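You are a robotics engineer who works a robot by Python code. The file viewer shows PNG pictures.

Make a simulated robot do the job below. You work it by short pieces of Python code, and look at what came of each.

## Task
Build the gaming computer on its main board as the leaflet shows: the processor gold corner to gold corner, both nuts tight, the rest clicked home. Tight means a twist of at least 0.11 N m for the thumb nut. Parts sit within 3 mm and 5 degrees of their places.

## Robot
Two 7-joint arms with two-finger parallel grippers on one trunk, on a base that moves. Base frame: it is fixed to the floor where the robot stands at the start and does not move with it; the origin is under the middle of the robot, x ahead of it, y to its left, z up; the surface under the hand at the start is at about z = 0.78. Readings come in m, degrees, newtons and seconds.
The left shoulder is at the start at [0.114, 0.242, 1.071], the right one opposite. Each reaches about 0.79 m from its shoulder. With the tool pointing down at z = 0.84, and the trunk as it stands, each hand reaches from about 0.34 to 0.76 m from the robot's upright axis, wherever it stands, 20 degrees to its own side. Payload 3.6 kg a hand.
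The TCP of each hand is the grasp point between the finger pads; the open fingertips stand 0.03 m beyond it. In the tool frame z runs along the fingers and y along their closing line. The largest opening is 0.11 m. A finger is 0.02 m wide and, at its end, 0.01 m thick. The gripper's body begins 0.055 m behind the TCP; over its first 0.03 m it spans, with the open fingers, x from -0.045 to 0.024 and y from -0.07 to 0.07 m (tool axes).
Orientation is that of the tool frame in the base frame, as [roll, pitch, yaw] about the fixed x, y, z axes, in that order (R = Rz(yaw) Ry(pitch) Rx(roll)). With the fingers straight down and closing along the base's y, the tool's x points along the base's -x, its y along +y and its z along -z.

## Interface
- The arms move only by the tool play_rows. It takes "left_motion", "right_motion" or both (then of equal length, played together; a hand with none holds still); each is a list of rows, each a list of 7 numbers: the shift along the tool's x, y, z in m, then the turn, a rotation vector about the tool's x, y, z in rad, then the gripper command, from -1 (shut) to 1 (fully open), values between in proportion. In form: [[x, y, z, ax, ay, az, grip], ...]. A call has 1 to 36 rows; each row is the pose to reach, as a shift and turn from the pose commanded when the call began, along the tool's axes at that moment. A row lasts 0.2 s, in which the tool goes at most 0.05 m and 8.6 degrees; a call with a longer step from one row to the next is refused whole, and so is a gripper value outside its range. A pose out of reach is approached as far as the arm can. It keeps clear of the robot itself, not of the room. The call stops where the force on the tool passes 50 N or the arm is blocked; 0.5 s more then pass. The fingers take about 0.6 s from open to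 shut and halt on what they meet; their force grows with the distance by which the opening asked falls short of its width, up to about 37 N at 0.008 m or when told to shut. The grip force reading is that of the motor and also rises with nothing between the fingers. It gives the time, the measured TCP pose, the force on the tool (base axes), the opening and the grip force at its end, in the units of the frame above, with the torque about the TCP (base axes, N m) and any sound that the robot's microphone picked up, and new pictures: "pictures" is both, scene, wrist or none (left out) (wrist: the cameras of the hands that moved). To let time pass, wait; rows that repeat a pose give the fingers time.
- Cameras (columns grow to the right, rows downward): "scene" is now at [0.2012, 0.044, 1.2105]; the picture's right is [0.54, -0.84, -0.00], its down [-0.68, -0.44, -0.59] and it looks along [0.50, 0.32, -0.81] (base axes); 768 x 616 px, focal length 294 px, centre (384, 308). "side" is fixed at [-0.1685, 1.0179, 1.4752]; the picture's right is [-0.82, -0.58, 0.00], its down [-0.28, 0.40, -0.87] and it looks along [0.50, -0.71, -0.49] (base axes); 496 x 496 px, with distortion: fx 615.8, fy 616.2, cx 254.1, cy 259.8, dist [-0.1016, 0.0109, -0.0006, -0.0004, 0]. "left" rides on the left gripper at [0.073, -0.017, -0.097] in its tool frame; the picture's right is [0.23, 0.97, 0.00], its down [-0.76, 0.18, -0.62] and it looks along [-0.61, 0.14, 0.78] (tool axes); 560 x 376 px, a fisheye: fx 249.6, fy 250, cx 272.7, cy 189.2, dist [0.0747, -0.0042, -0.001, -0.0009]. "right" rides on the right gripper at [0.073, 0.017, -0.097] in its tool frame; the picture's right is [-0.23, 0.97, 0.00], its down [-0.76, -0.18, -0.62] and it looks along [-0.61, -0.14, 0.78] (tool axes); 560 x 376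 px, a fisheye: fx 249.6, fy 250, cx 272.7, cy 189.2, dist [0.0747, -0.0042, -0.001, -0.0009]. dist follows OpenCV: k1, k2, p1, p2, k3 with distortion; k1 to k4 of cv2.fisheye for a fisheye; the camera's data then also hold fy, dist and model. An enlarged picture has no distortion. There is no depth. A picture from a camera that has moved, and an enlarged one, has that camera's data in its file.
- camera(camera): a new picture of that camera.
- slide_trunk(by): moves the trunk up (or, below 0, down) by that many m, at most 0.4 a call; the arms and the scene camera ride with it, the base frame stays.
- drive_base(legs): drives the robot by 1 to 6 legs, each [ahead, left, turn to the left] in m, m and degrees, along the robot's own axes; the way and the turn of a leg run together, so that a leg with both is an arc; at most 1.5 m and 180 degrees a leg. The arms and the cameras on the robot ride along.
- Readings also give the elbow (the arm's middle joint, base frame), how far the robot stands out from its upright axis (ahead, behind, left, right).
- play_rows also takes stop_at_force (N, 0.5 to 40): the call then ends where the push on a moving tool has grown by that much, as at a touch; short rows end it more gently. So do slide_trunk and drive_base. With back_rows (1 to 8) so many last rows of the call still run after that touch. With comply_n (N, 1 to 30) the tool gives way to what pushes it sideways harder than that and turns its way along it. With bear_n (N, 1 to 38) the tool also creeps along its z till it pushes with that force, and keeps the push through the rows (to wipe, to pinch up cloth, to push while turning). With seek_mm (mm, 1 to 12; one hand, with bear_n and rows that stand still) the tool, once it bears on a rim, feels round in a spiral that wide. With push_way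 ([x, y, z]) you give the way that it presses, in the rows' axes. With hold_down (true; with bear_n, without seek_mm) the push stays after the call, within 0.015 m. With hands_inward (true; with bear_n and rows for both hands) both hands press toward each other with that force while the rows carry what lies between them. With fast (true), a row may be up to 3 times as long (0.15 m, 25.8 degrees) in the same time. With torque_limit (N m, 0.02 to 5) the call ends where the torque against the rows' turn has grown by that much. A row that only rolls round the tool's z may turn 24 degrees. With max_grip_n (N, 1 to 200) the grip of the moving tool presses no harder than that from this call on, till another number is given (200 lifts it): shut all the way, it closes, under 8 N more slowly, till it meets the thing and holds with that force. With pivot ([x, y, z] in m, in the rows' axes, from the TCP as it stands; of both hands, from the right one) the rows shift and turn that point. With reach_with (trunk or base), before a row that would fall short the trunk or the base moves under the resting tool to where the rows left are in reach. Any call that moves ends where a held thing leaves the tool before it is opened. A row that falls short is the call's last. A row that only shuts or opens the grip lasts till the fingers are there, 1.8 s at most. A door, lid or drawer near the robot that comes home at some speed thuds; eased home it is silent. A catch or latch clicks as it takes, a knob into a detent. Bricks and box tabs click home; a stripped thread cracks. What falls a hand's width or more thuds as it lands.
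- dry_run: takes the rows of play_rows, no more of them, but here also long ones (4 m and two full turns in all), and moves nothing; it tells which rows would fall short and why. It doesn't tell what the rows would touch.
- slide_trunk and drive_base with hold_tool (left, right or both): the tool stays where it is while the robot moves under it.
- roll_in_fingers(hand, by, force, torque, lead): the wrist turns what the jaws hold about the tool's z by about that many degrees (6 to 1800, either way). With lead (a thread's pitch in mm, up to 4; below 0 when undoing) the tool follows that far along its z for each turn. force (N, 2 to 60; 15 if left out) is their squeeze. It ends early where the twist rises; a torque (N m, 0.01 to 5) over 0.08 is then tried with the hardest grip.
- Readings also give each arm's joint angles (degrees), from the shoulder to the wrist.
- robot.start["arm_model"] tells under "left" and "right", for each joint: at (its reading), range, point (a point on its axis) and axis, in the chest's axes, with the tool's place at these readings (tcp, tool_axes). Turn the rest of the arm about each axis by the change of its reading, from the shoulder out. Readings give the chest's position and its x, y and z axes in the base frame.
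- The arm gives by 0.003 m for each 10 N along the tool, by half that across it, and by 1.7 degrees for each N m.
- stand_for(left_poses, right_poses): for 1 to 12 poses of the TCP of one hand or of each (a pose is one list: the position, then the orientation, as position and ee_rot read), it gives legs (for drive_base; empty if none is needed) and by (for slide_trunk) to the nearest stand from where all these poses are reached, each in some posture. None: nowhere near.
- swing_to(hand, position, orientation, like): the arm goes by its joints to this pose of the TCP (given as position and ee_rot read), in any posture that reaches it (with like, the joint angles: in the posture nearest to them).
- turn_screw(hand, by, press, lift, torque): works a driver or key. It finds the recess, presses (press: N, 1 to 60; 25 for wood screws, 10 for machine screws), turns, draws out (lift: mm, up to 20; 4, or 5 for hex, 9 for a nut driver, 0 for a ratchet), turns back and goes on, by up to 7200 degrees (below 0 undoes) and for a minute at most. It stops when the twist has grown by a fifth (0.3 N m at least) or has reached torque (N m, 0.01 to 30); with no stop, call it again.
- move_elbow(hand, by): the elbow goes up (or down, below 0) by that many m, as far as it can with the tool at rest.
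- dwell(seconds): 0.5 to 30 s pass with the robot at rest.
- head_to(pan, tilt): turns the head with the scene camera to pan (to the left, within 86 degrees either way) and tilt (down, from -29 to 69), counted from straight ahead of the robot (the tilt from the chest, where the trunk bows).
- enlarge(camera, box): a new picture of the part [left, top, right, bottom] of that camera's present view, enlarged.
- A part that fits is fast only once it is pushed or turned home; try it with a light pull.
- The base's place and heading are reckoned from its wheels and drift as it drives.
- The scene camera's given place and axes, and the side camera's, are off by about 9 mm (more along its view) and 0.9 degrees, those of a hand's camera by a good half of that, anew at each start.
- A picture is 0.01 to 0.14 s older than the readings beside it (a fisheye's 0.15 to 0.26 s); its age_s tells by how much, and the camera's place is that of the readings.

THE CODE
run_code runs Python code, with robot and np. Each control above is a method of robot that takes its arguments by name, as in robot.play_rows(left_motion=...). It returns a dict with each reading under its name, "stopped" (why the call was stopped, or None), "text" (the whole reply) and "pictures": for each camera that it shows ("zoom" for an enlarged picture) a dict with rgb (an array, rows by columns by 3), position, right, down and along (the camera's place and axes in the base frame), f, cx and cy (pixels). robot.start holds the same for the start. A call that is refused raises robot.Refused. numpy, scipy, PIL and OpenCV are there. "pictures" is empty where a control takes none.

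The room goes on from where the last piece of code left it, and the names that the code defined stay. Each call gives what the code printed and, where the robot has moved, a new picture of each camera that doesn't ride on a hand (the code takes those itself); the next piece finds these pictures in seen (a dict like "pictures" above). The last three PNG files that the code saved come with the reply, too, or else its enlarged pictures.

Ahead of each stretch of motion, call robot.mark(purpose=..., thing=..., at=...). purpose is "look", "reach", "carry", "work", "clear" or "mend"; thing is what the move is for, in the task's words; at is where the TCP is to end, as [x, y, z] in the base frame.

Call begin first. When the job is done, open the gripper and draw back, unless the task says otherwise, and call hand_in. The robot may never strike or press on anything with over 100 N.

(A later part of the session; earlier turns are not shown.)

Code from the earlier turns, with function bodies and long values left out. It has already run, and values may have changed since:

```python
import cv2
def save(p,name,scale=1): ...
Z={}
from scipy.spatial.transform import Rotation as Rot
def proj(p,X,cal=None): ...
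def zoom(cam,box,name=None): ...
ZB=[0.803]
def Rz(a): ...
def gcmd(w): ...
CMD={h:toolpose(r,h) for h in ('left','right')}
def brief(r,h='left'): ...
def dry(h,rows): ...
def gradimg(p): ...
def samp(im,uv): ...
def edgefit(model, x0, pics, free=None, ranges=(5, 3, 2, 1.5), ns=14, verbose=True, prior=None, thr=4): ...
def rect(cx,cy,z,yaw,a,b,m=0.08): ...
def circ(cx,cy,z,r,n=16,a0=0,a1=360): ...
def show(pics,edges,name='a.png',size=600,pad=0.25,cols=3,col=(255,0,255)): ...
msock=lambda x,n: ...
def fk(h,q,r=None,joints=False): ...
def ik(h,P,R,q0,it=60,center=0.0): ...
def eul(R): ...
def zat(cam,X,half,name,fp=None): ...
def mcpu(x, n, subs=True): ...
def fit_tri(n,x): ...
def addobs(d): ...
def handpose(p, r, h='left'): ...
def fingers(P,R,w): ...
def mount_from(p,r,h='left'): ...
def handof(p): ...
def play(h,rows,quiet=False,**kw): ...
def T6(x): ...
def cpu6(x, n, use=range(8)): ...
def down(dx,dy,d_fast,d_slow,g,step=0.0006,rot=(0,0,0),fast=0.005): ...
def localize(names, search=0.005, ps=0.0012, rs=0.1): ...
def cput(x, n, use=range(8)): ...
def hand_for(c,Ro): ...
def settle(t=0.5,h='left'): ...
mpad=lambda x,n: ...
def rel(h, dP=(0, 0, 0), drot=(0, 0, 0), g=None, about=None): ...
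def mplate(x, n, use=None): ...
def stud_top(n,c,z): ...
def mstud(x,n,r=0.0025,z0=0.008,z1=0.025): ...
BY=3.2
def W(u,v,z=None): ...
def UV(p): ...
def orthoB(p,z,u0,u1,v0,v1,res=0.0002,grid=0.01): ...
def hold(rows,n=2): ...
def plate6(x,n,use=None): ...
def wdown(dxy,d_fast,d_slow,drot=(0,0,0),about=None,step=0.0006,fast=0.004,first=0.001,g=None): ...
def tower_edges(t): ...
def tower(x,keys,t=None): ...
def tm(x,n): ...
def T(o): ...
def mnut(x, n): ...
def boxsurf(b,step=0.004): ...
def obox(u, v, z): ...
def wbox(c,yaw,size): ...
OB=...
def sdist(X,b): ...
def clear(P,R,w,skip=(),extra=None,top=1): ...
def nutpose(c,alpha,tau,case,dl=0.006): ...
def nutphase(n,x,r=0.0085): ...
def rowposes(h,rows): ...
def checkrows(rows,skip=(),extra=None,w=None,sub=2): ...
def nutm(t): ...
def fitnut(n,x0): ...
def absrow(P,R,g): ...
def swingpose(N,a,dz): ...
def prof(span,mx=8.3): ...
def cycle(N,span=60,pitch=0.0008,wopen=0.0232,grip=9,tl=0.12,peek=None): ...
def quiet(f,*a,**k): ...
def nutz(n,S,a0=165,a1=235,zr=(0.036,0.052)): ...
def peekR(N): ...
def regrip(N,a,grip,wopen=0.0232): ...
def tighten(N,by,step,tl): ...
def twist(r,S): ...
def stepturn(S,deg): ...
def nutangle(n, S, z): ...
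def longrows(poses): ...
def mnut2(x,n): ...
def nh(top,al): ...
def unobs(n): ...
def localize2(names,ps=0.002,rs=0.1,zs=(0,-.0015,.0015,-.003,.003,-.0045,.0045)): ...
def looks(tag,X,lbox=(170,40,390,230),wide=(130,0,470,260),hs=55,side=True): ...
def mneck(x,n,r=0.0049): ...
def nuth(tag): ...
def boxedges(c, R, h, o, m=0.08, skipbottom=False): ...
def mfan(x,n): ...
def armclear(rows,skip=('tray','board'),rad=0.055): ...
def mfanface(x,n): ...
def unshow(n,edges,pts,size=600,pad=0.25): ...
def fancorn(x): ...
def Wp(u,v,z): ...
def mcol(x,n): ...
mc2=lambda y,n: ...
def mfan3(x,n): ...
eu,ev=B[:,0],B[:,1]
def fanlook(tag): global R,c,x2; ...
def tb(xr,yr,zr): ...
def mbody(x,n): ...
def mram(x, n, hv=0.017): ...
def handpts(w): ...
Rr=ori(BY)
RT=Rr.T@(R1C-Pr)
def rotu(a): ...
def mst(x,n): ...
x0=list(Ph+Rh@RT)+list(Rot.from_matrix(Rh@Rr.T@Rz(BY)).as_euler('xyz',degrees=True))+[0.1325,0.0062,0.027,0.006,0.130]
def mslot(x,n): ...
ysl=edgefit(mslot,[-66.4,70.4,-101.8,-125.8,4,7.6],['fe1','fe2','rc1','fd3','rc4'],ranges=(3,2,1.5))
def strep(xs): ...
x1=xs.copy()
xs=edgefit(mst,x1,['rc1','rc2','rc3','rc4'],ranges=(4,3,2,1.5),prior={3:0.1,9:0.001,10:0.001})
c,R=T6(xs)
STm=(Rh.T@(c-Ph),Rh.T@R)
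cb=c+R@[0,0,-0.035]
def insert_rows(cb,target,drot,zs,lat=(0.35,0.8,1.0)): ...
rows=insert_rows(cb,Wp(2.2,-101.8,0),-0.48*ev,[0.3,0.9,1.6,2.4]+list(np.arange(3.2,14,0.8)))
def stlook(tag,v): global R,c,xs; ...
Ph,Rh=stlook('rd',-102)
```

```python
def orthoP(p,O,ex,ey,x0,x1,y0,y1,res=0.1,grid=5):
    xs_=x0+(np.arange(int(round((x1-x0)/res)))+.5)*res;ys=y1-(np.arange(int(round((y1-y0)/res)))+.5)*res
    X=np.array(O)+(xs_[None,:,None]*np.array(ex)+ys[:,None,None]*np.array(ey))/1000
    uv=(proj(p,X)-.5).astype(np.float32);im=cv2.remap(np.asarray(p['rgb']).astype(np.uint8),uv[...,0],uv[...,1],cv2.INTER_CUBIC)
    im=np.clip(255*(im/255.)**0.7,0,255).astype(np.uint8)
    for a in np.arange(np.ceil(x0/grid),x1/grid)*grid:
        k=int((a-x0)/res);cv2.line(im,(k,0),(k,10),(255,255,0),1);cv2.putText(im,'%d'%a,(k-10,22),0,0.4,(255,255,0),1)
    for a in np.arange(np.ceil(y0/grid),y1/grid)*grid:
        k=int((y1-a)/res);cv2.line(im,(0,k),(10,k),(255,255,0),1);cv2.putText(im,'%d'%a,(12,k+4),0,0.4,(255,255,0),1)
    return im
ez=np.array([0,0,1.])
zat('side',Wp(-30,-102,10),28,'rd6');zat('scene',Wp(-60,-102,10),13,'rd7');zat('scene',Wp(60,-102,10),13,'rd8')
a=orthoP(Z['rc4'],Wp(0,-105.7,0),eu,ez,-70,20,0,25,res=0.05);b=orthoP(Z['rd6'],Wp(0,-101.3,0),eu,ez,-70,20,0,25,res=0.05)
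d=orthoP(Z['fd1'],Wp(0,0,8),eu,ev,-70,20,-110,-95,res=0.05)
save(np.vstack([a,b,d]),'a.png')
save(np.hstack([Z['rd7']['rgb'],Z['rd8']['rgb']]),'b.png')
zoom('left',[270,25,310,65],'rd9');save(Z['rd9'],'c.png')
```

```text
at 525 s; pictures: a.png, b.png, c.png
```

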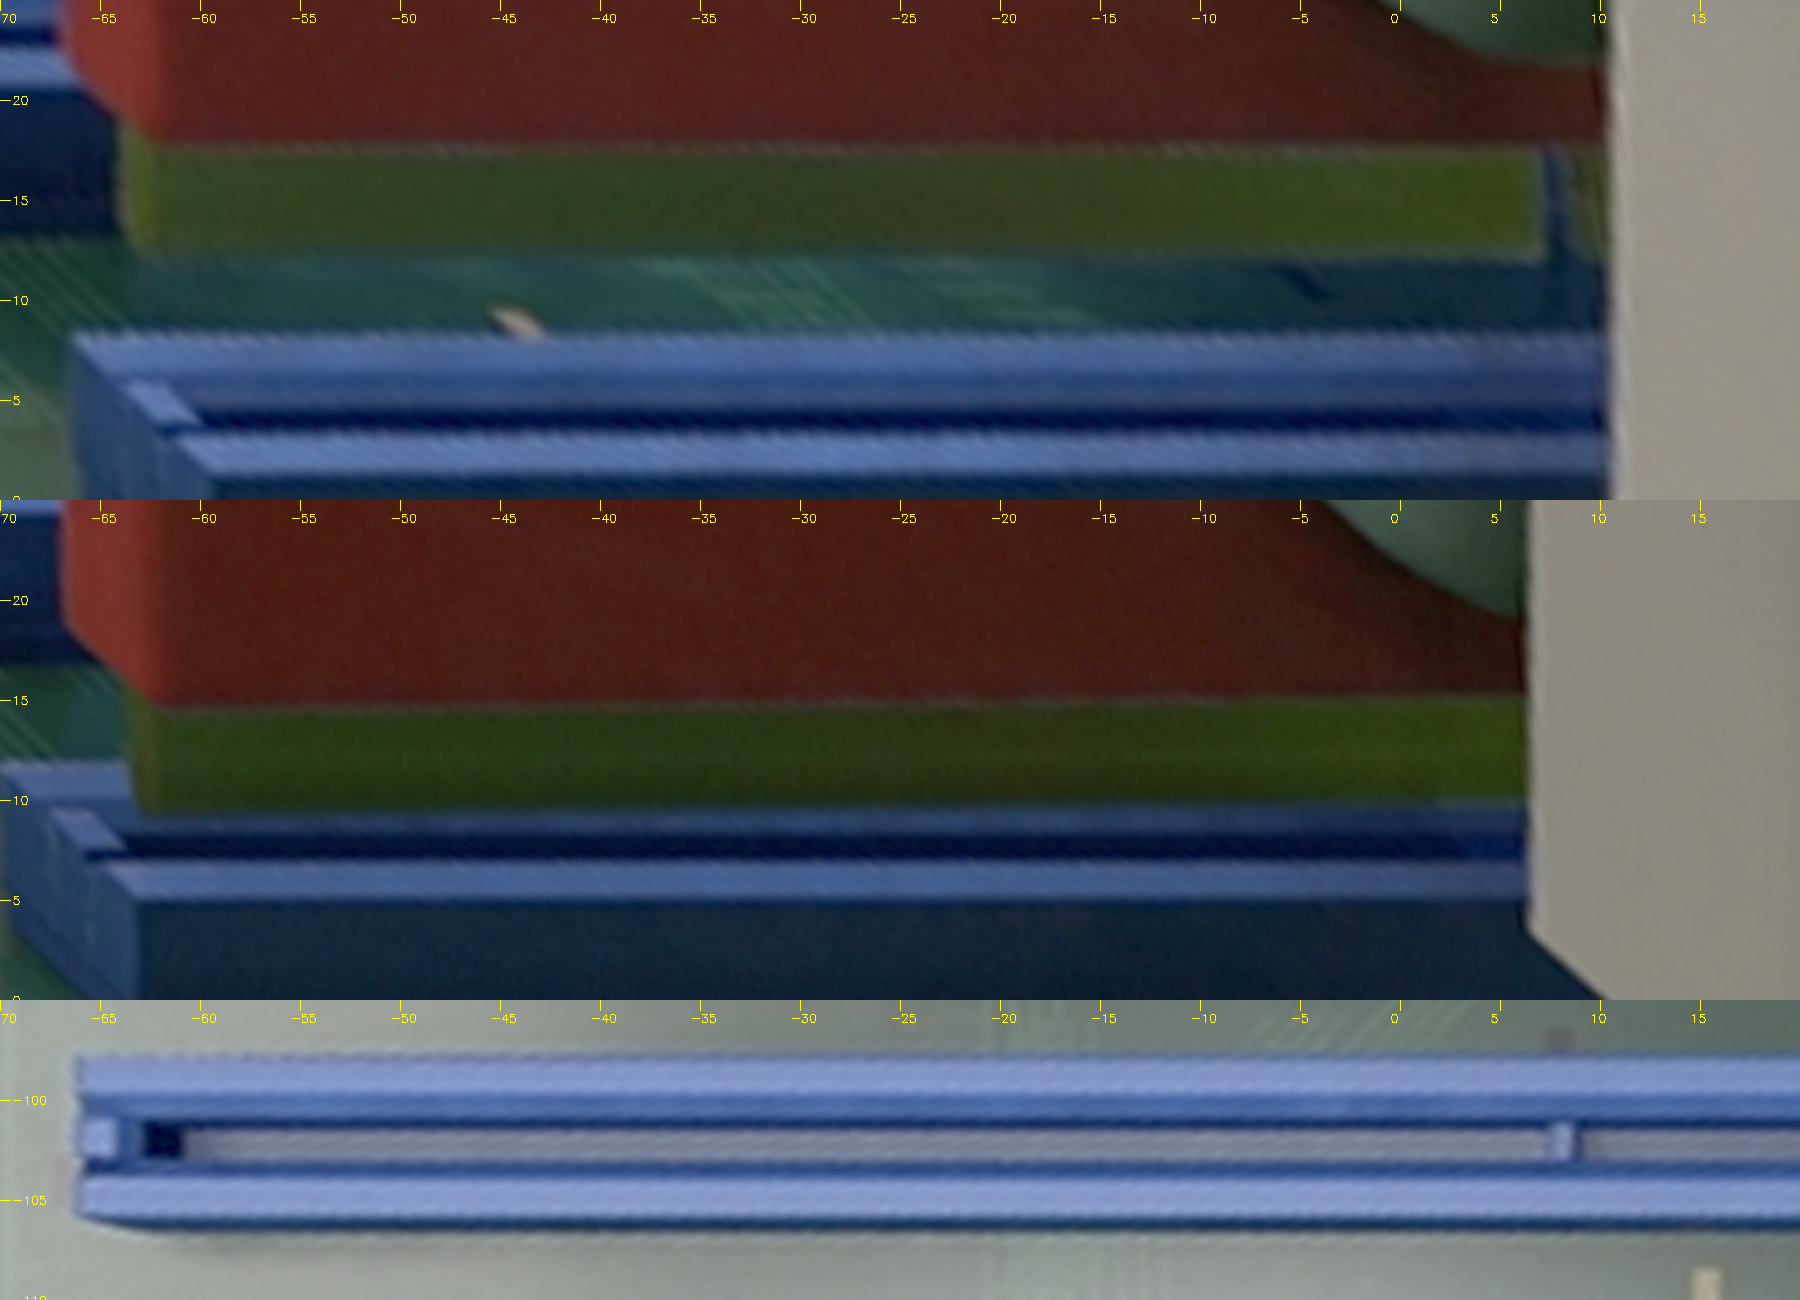

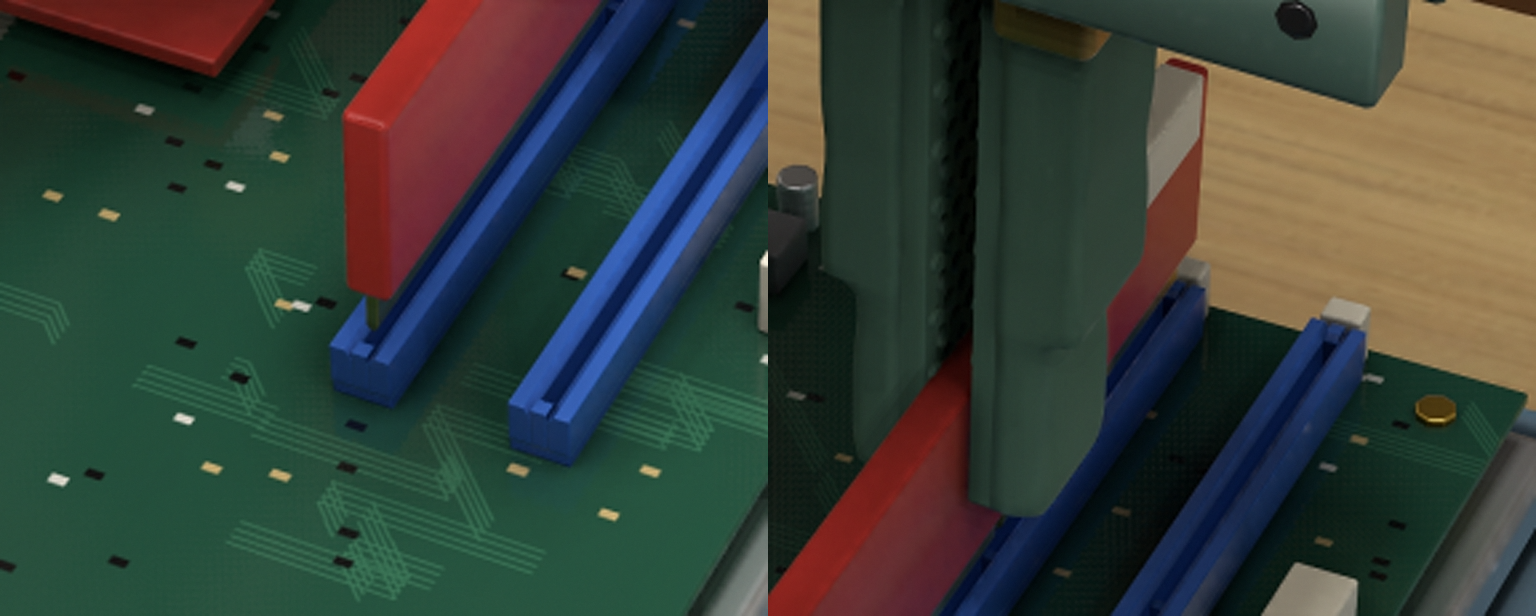

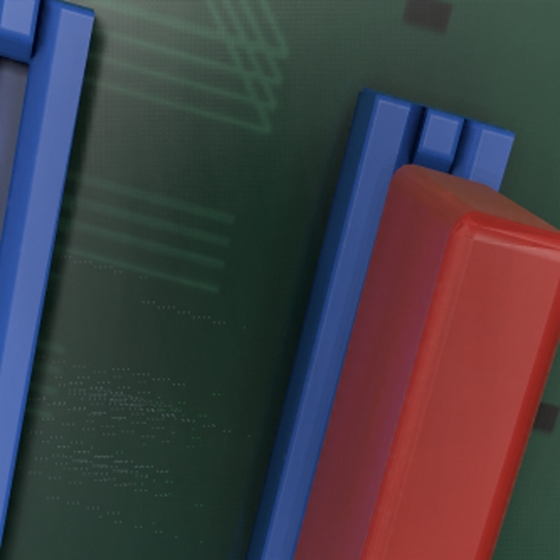

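```python
CMD['left']=(Ph,Rh);STm=(Rh.T@(c-Ph),Rh.T@R)
cb=c+R@[0,0,-0.035]
rows=hold([rel('left',-eu*0.00045+ev*0.00015+[0,0,-z/1000],0.2*ev-0.1*ez-0.3*eu,about=cb) for z in (0.6,1.6,2.8,4,5,6)],2)
r=play('left',rows)
Ph,Rh=stlook('re',-102)
zat('side',Wp(-30,-102,10),28,'re6');zat('scene',Wp(-60,-102,10),13,'re7');zat('scene',Wp(60,-102,10),13,'re8')
save(orthoP(Z['re6'],Wp(0,-101.2,0),eu,ez,-70,20,0,25,res=0.05),'b.png');save(np.hstack([Z['re7']['rgb'],Z['re8']['rgb']]),'c.png')
```

```text
t 527.0 stop: None | pos [0.6242, 0.2601, 0.8679] rot [178.1, 0.5, -176.5] F [0.4, 0.3, 8.3] T [0.05, 0.2, -0.03] w 0.0049 gf 37.1 q [98.8, 37.0, -83.4, 75.1, 119.7, -113.0, 78.1]
    left joints allow a turn about the tool's z of: [270.0, -100.0] / left_mean force: [-0.31, 0.64, 7.16]
    cmd [0.6251 0.2599 0.8629] meas-cmd mm [-0.9  0.2  5. ] deg [ 0.36 -0.19  0.29]
re1 11 matched 10 shift mm [0.01 0.01] | re2 26 matched 26 shift mm [-0.01 -0.04] | localized ['re1', 're2'] [ 0.49 -0.46 -0.65] [-0.003 -0.056  0.033] rms 0.11
re3 33 matched 33 shift mm [0.56 0.48] | localized ['re3'] [-0.69 -0.46  0.47] [0.001 0.045 0.071] rms 0.06
re4 25 matched 25 shift mm [ 0.01 -0.  ] | localized ['re4'] [-0.75 -0.07 -0.81] [-0.003  0.027  0.088] rms 0.07
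hand [0.6246 0.2594 0.8678] hand-cmd [-0.52 -0.55  4.92] [ 0.39 -0.04  0.12]
fit [0.6256 0.2603 0.8549 1.5817 0.0095 3.293  0.1328 0.0055 0.0285 0.0065 0.131 ] {'re1': (55, 0.16), 're2': (10, 0.28), 're3': (90, 0.21), 're4': (41, 0.51)}
bottom centre [   1.49 -102.01    7.82] near [ -64.03 -102.12    7.84] far [  67.   -101.91    7.81] rot [1.58 0.01 0.09]
in tool [-0.991   0.4131 12.8886]
at 527 s; pictures: scene, side, a.png, b.png, c.png
```

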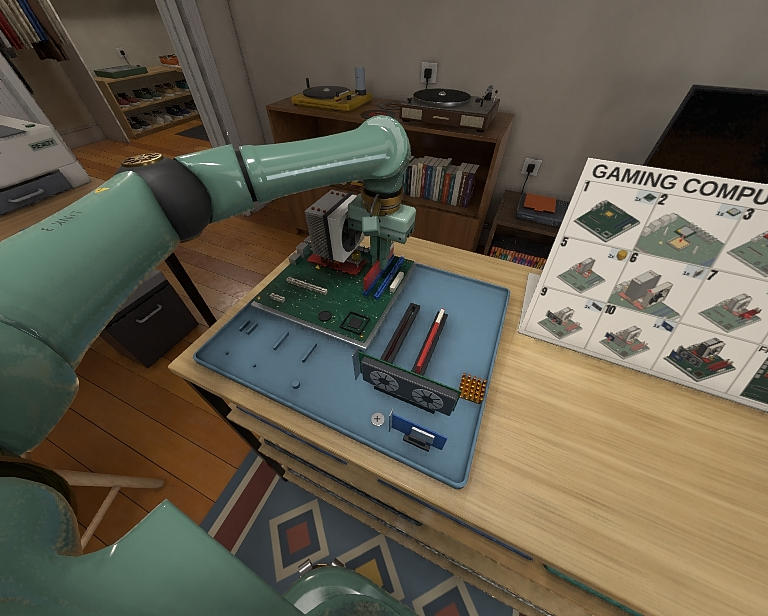

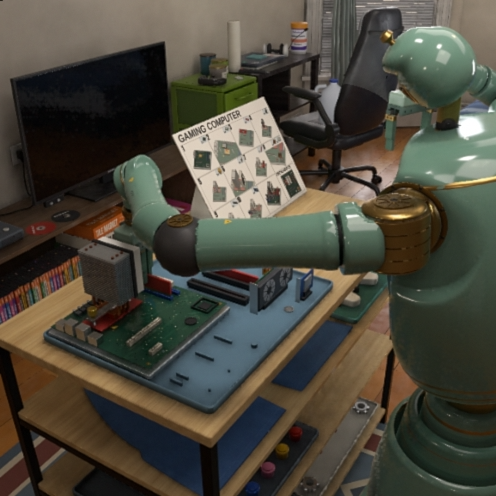

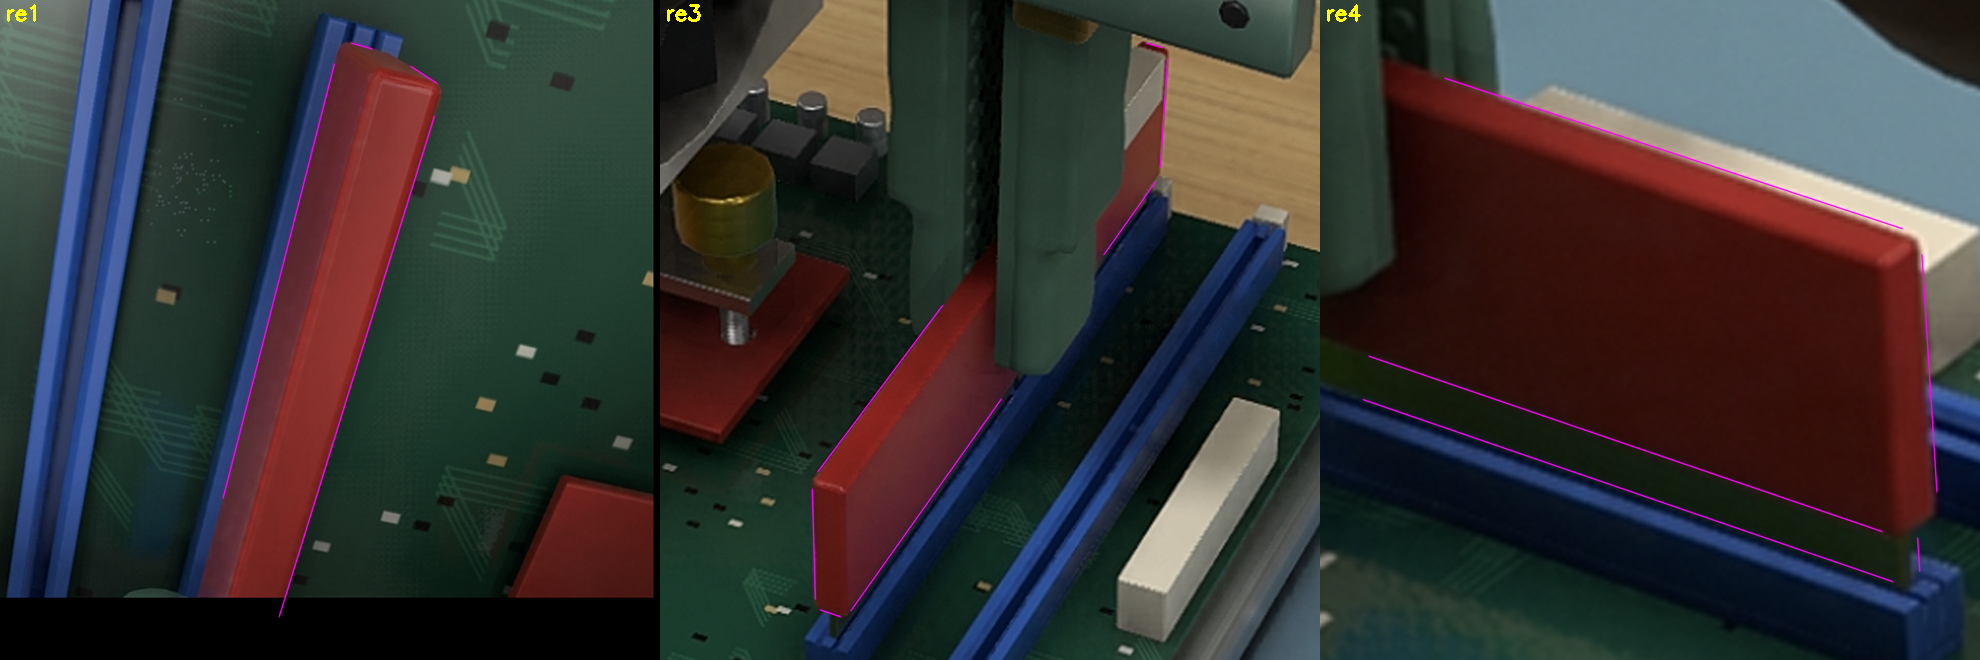

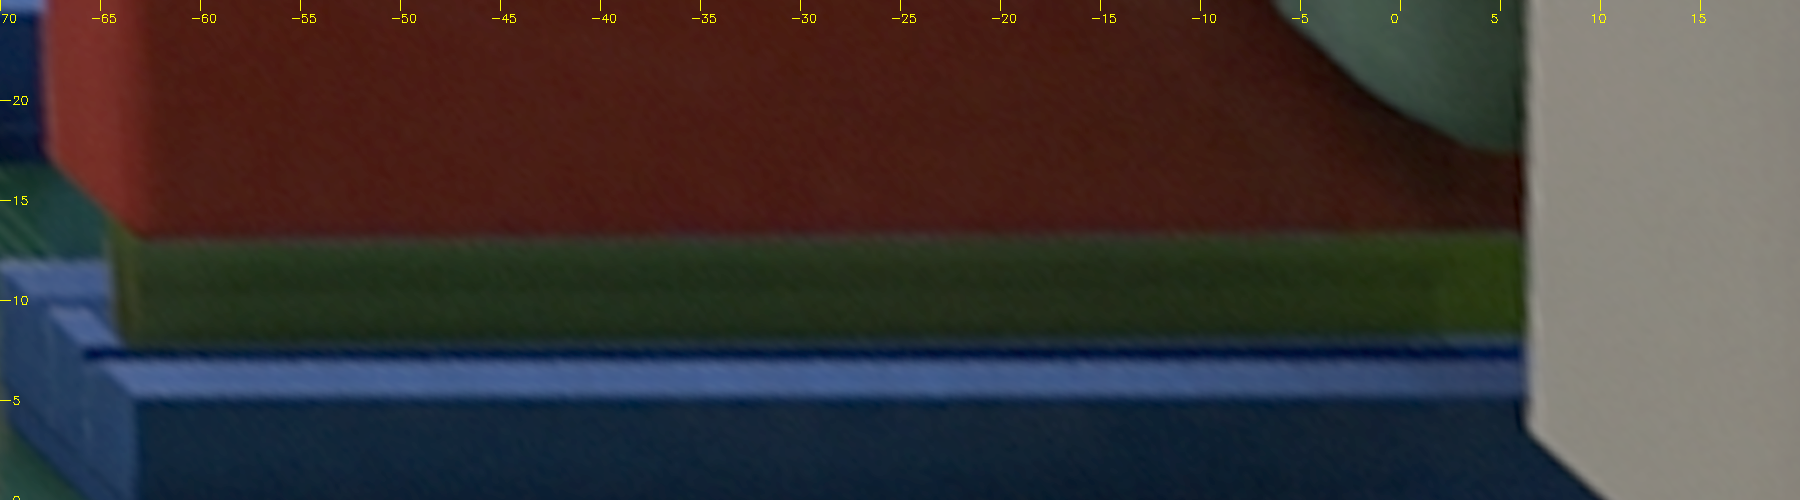

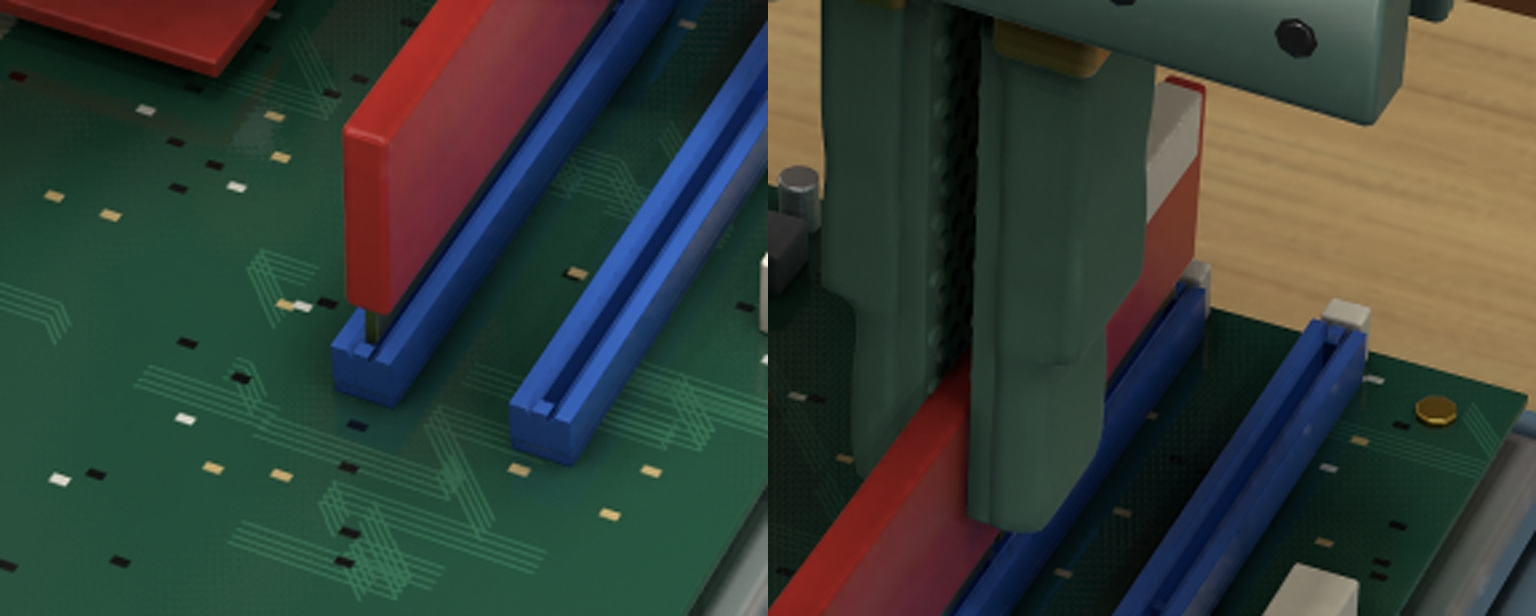

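```python
zat('side',Wp(-62,-102,10),9,'re9');zoom('left',[270,25,310,65],'re5')
a=orthoP(Z['re7'],Wp(-63,0,0),-ev,ez,94,110,0,20,res=0.025,grid=1)
a0=orthoP(Z['rd7'],Wp(-62.5,0,0),-ev,ez,94,110,0,20,res=0.025,grid=1)
b=orthoP(Z['re9'],Wp(0,-101.2,0),eu,ez,-72,-56,0,20,res=0.025,grid=1)
save(np.hstack([a0,a,b]),'a.png')
a=orthoP(Z['re5'],Wp(0,0,8),-ev,eu,92,112,-70,-54,res=0.025,grid=1);b=orthoP(Z['re5'],Wp(0,0,14.3),-ev,eu,92,112,-70,-54,res=0.025,grid=1)
save(np.hstack([a,b]),'b.png')
```

```text
at 527 s; pictures: a.png, b.png
```

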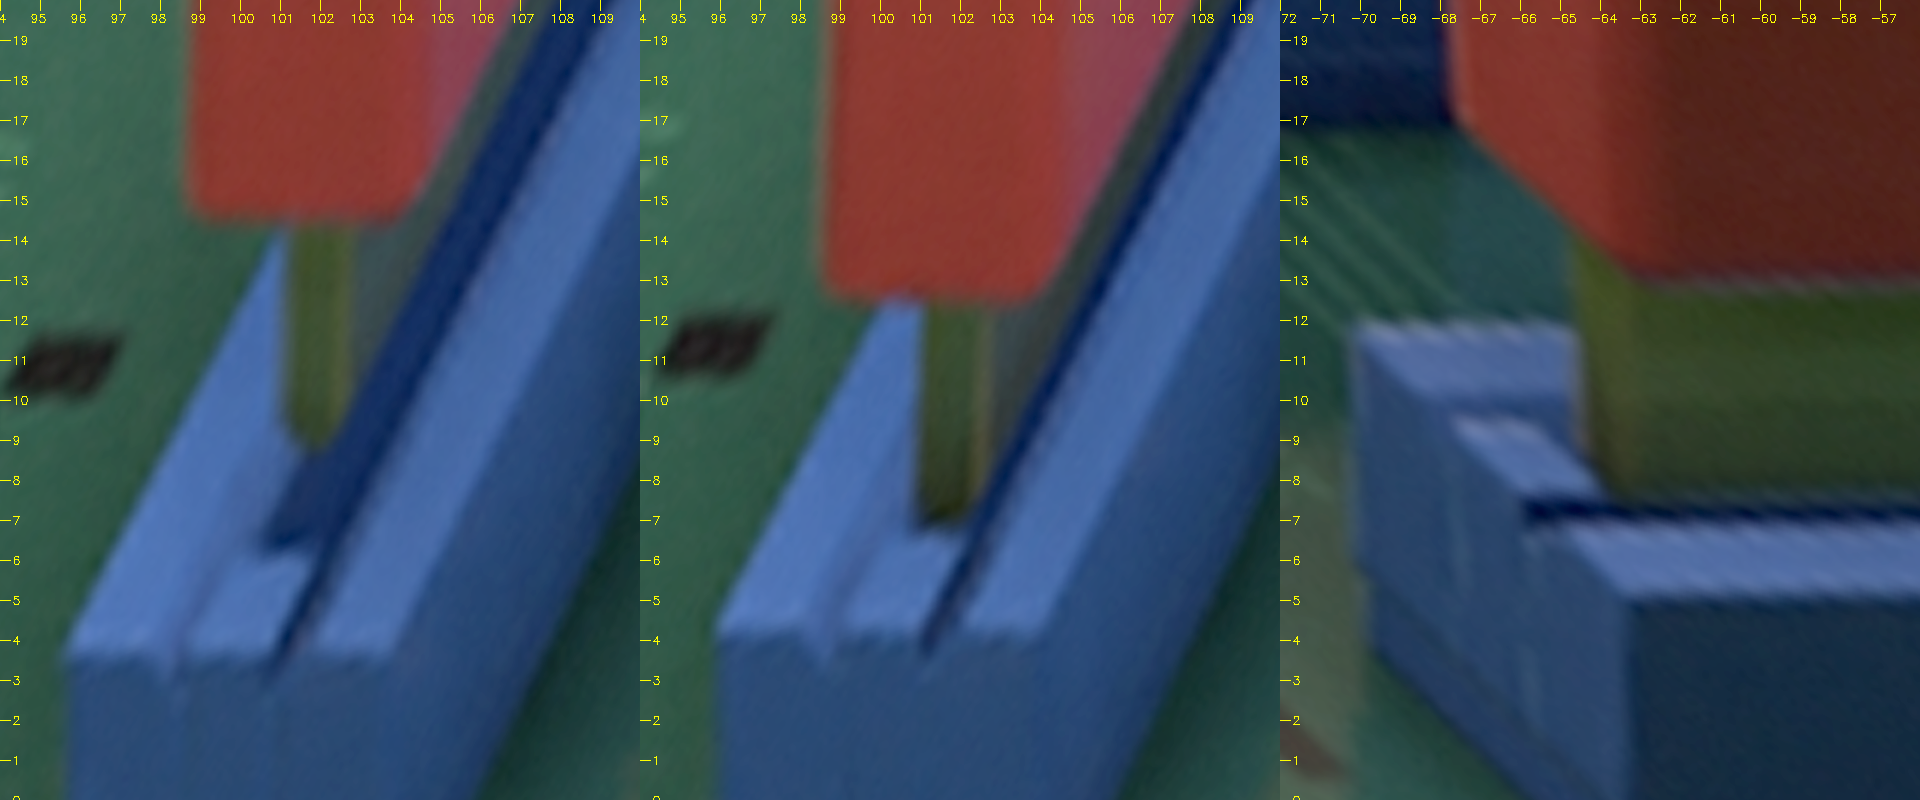

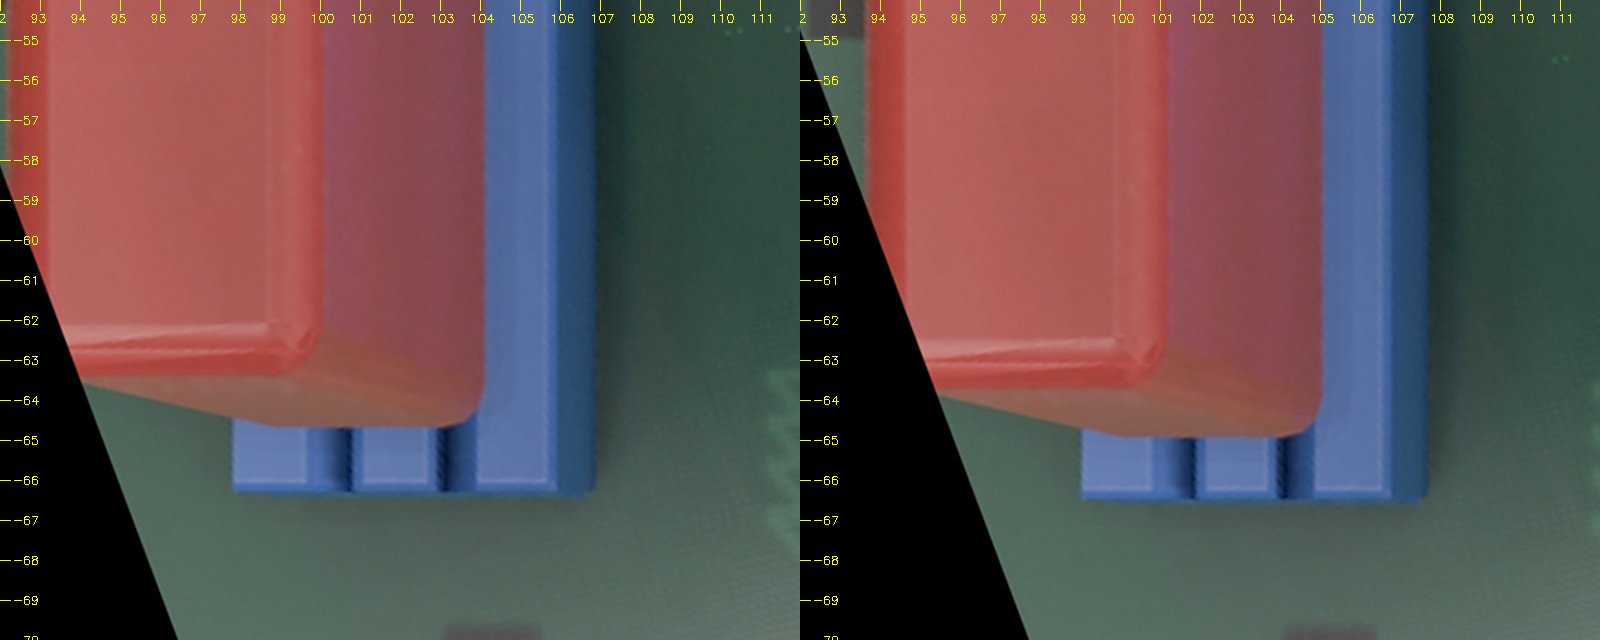

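```python
rows=hold([rel('left',eu*du/1000+[0,0,dz/1000]) for du,dz in ((0.2,1.2),(0.6,2.0),(1.0,2.0),(1.3,2.0))],2)
r=play('left',rows)
Ph,Rh=stlook('rf',-102)
def endviews(tag,v):
    zat('side',Wp(-62,v,10),9,tag+'9');zoom('left',[270,25,310,65],tag+'5');zat('scene',Wp(-60,v,10),13,tag+'7')
    a=orthoP(Z[tag+'7'],Wp(-63,0,0),-ev,ez,-v-8,-v+8,0,20,res=0.025,grid=1)
    b=orthoP(Z[tag+'9'],Wp(0,v+0.8,0),eu,ez,-72,-56,0,20,res=0.025,grid=1)
    d=orthoP(Z[tag+'5'],Wp(0,0,14),-ev,eu,-v-8,-v+8,-72,-52,res=0.025,grid=1)
    save(np.hstack([a,b,d]),'b.png')
endviews('rf',-102)
```

```text
t 528.3 stop: None | pos [0.6244, 0.2602, 0.8678] rot [178.1, 0.5, -176.5] F [-3.0, -1.0, 3.9] T [0.03, 0.14, 0.04] w 0.0049 gf 37.2 q [98.8, 37.0, -83.4, 74.9, 119.8, -113.0, 78.0]
    left joints allow a turn about the tool's z of: [270.0, -100.0] / left_mean force: [-3.12, -0.27, 3.69]
    cmd [0.6264 0.26   0.8649] meas-cmd mm [-2.   0.2  2.9] deg [ 0.36 -0.19  0.29]
rf1 11 matched 10 shift mm [0.01 0.01] | rf2 27 matched 26 shift mm [-0.02 -0.04] | localized ['rf1', 'rf2'] [ 0.49 -0.52 -0.53] [ 0.011 -0.055  0.031] rms 0.11
rf3 32 matched 32 shift mm [0.63 0.57] | localized ['rf3'] [-0.73 -0.46  0.4 ] [0.007 0.045 0.072] rms 0.06
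rf4 24 matched 24 shift mm [-0.01  0.  ] | localized ['rf4'] [-0.77 -0.05 -0.73] [-0.002  0.027  0.086] rms 0.07
hand [0.6248 0.2594 0.8676] hand-cmd [-1.61 -0.55  2.77] [0.31 0.03 0.11]
fit [0.6258 0.2603 0.8548 1.5335 0.1258 3.3087 0.1328 0.0055 0.0285 0.0065 0.131 ] {'rf1': (55, 0.17), 'rf2': (10, 0.39), 'rf3': (93, 0.24), 'rf4': (41, 0.57)}
bottom centre [   1.61 -102.      7.7 ] near [ -63.91 -102.13    7.84] far [  67.12 -101.88    7.56] rot [1.53 0.13 0.11]
in tool [-0.9941  0.4071 12.8521]
at 528 s; pictures: scene, side, a.png, b.png
```

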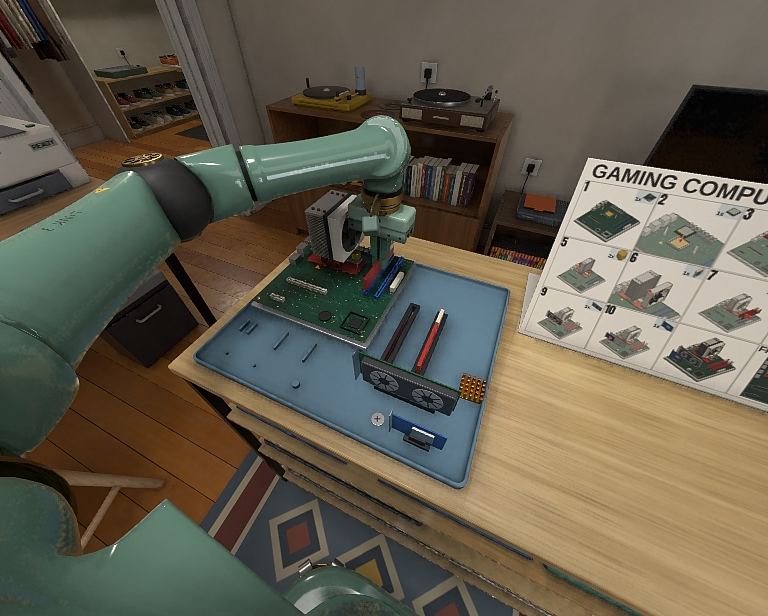

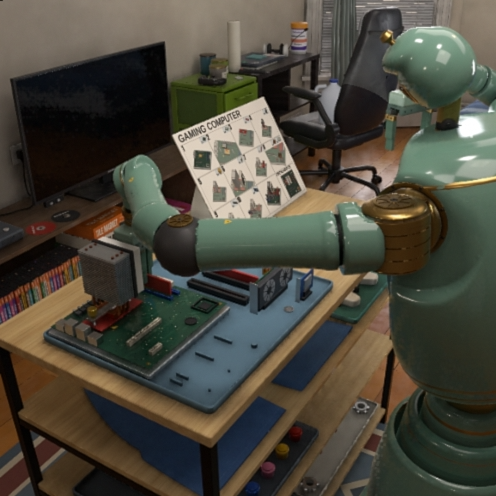

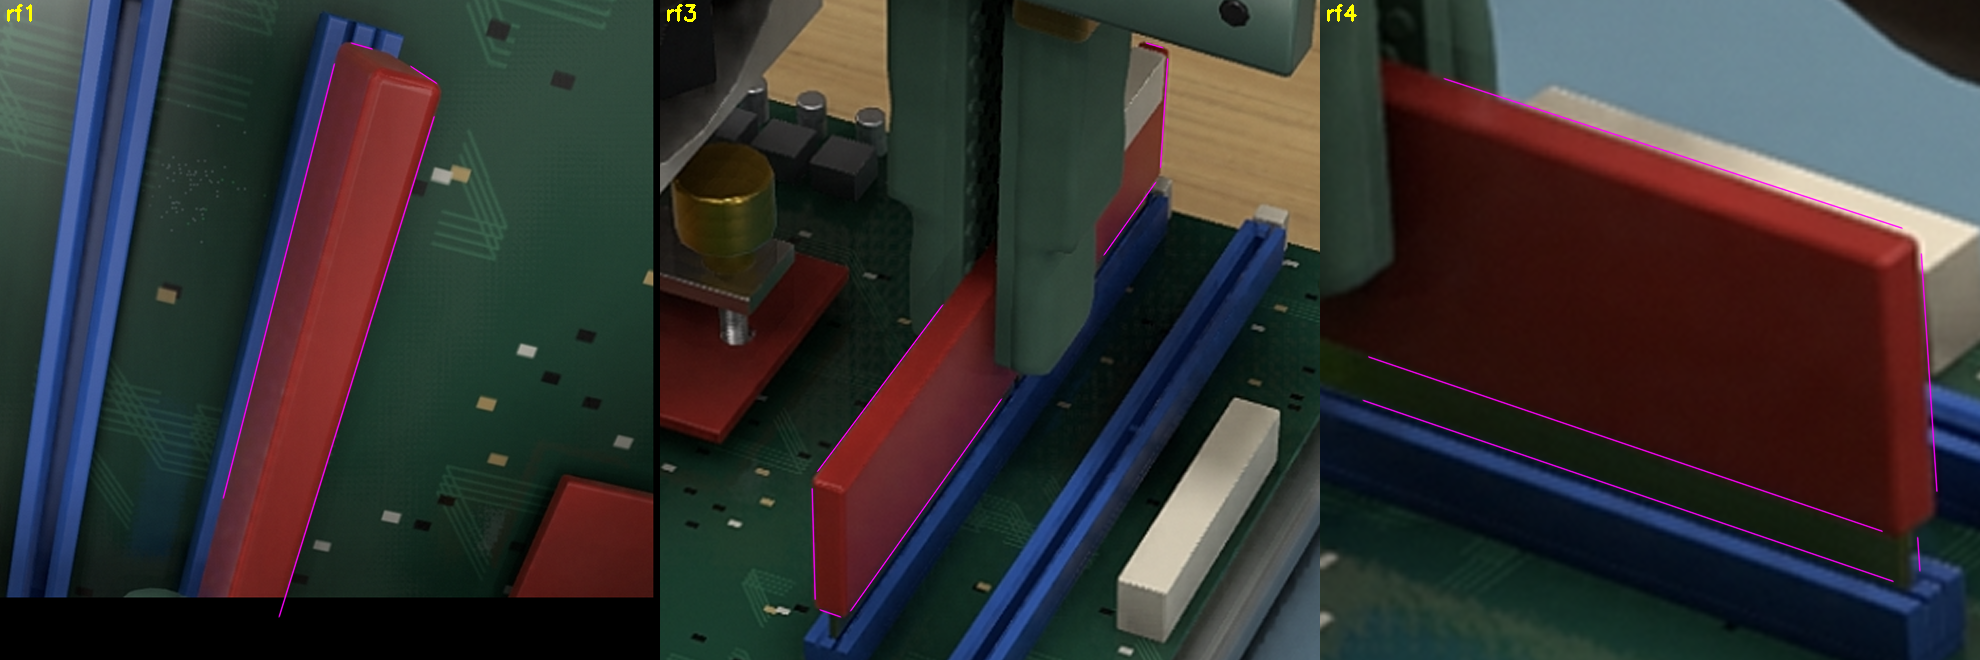

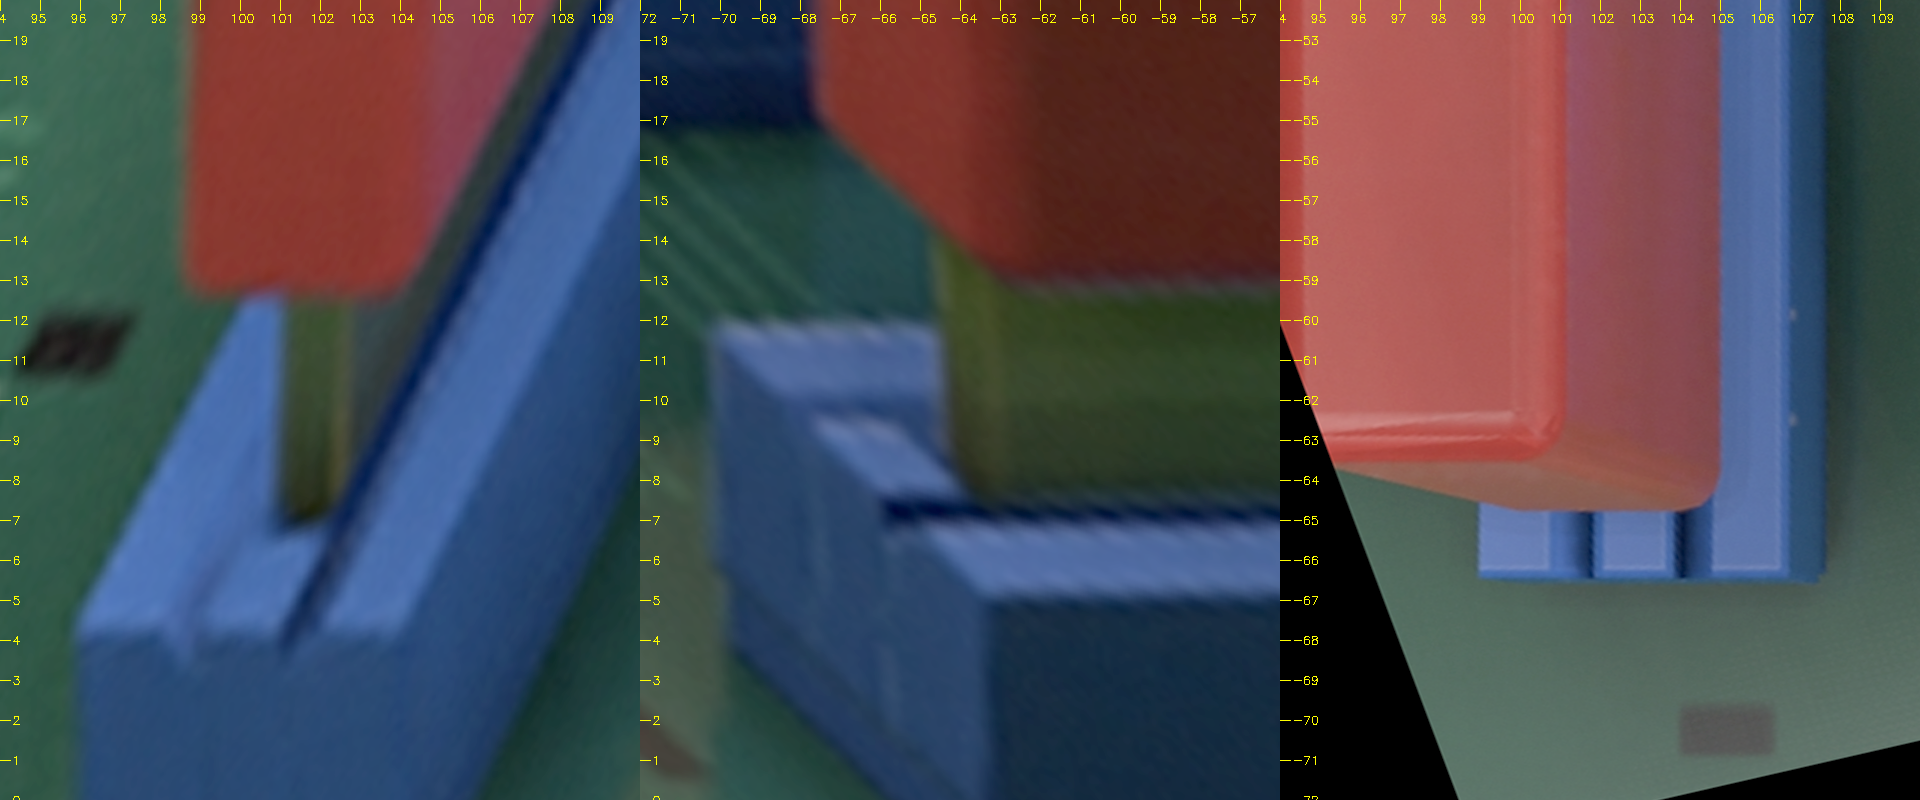

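```python
rows=hold([rel('left',-eu*0.0006+[0,0,-z/1000]) for z in (0.8,2,3.2,4.4,5.6,6.8,8)],2)
r=play('left',rows)
Ph,Rh=stlook('rg',-102);endviews('rg',-102)
```

```text
t 530.2 stop: None | pos [0.6253, 0.2603, 0.8652] rot [177.9, 0.8, -176.7] F [-2.6, 2.4, 15.2] T [0.11, 0.11, 0.0] w 0.0049 gf 37.1 q [98.4, 37.0, -83.3, 75.0, 118.9, -112.5, 77.8]
    left joints allow a turn about the tool's z of: [270.0, -100.0] / left_mean force: [-2.0, 1.32, 15.62]
    cmd [0.6258 0.2599 0.8569] meas-cmd mm [-0.5  0.4  8.3] deg [ 0.57 -0.48  0.1 ]
rg1 11 matched 10 shift mm [0.01 0.02] | rg2 27 matched 26 shift mm [-0.01 -0.03] | localized ['rg1', 'rg2'] [ 0.73  0.06 -0.01] [ 0.011 -0.09   0.047] rms 0.18
rg3 32 matched 32 shift mm [0.62 0.52] | localized ['rg3'] [-0.74 -0.43  0.34] [0.007 0.05  0.072] rms 0.06
rg4 23 matched 23 shift mm [-0. -0.] | localized ['rg4'] [-0.67 -0.08 -0.86] [-0.003  0.024  0.088] rms 0.08
hand [0.6249 0.2593 0.8656] hand-cmd [-0.96 -0.65  8.73] [ 0.49 -0.38  0.12]
fit [0.6263 0.2603 0.8521 1.6326 0.3643 3.3357 0.1328 0.0055 0.0285 0.0065 0.131 ] {'rg1': (48, 0.08), 'rg2': (9, 0.25), 'rg3': (92, 0.22), 'rg4': (37, 0.64)}
bottom centre [   1.89 -101.98    5.01] near [ -63.62 -102.13    5.43] far [  67.41 -101.82    4.59] rot [1.63 0.37 0.13]
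in tool [-1.2723  0.4561 13.5245]
at 530 s; pictures: scene, side, a.png, b.png
```

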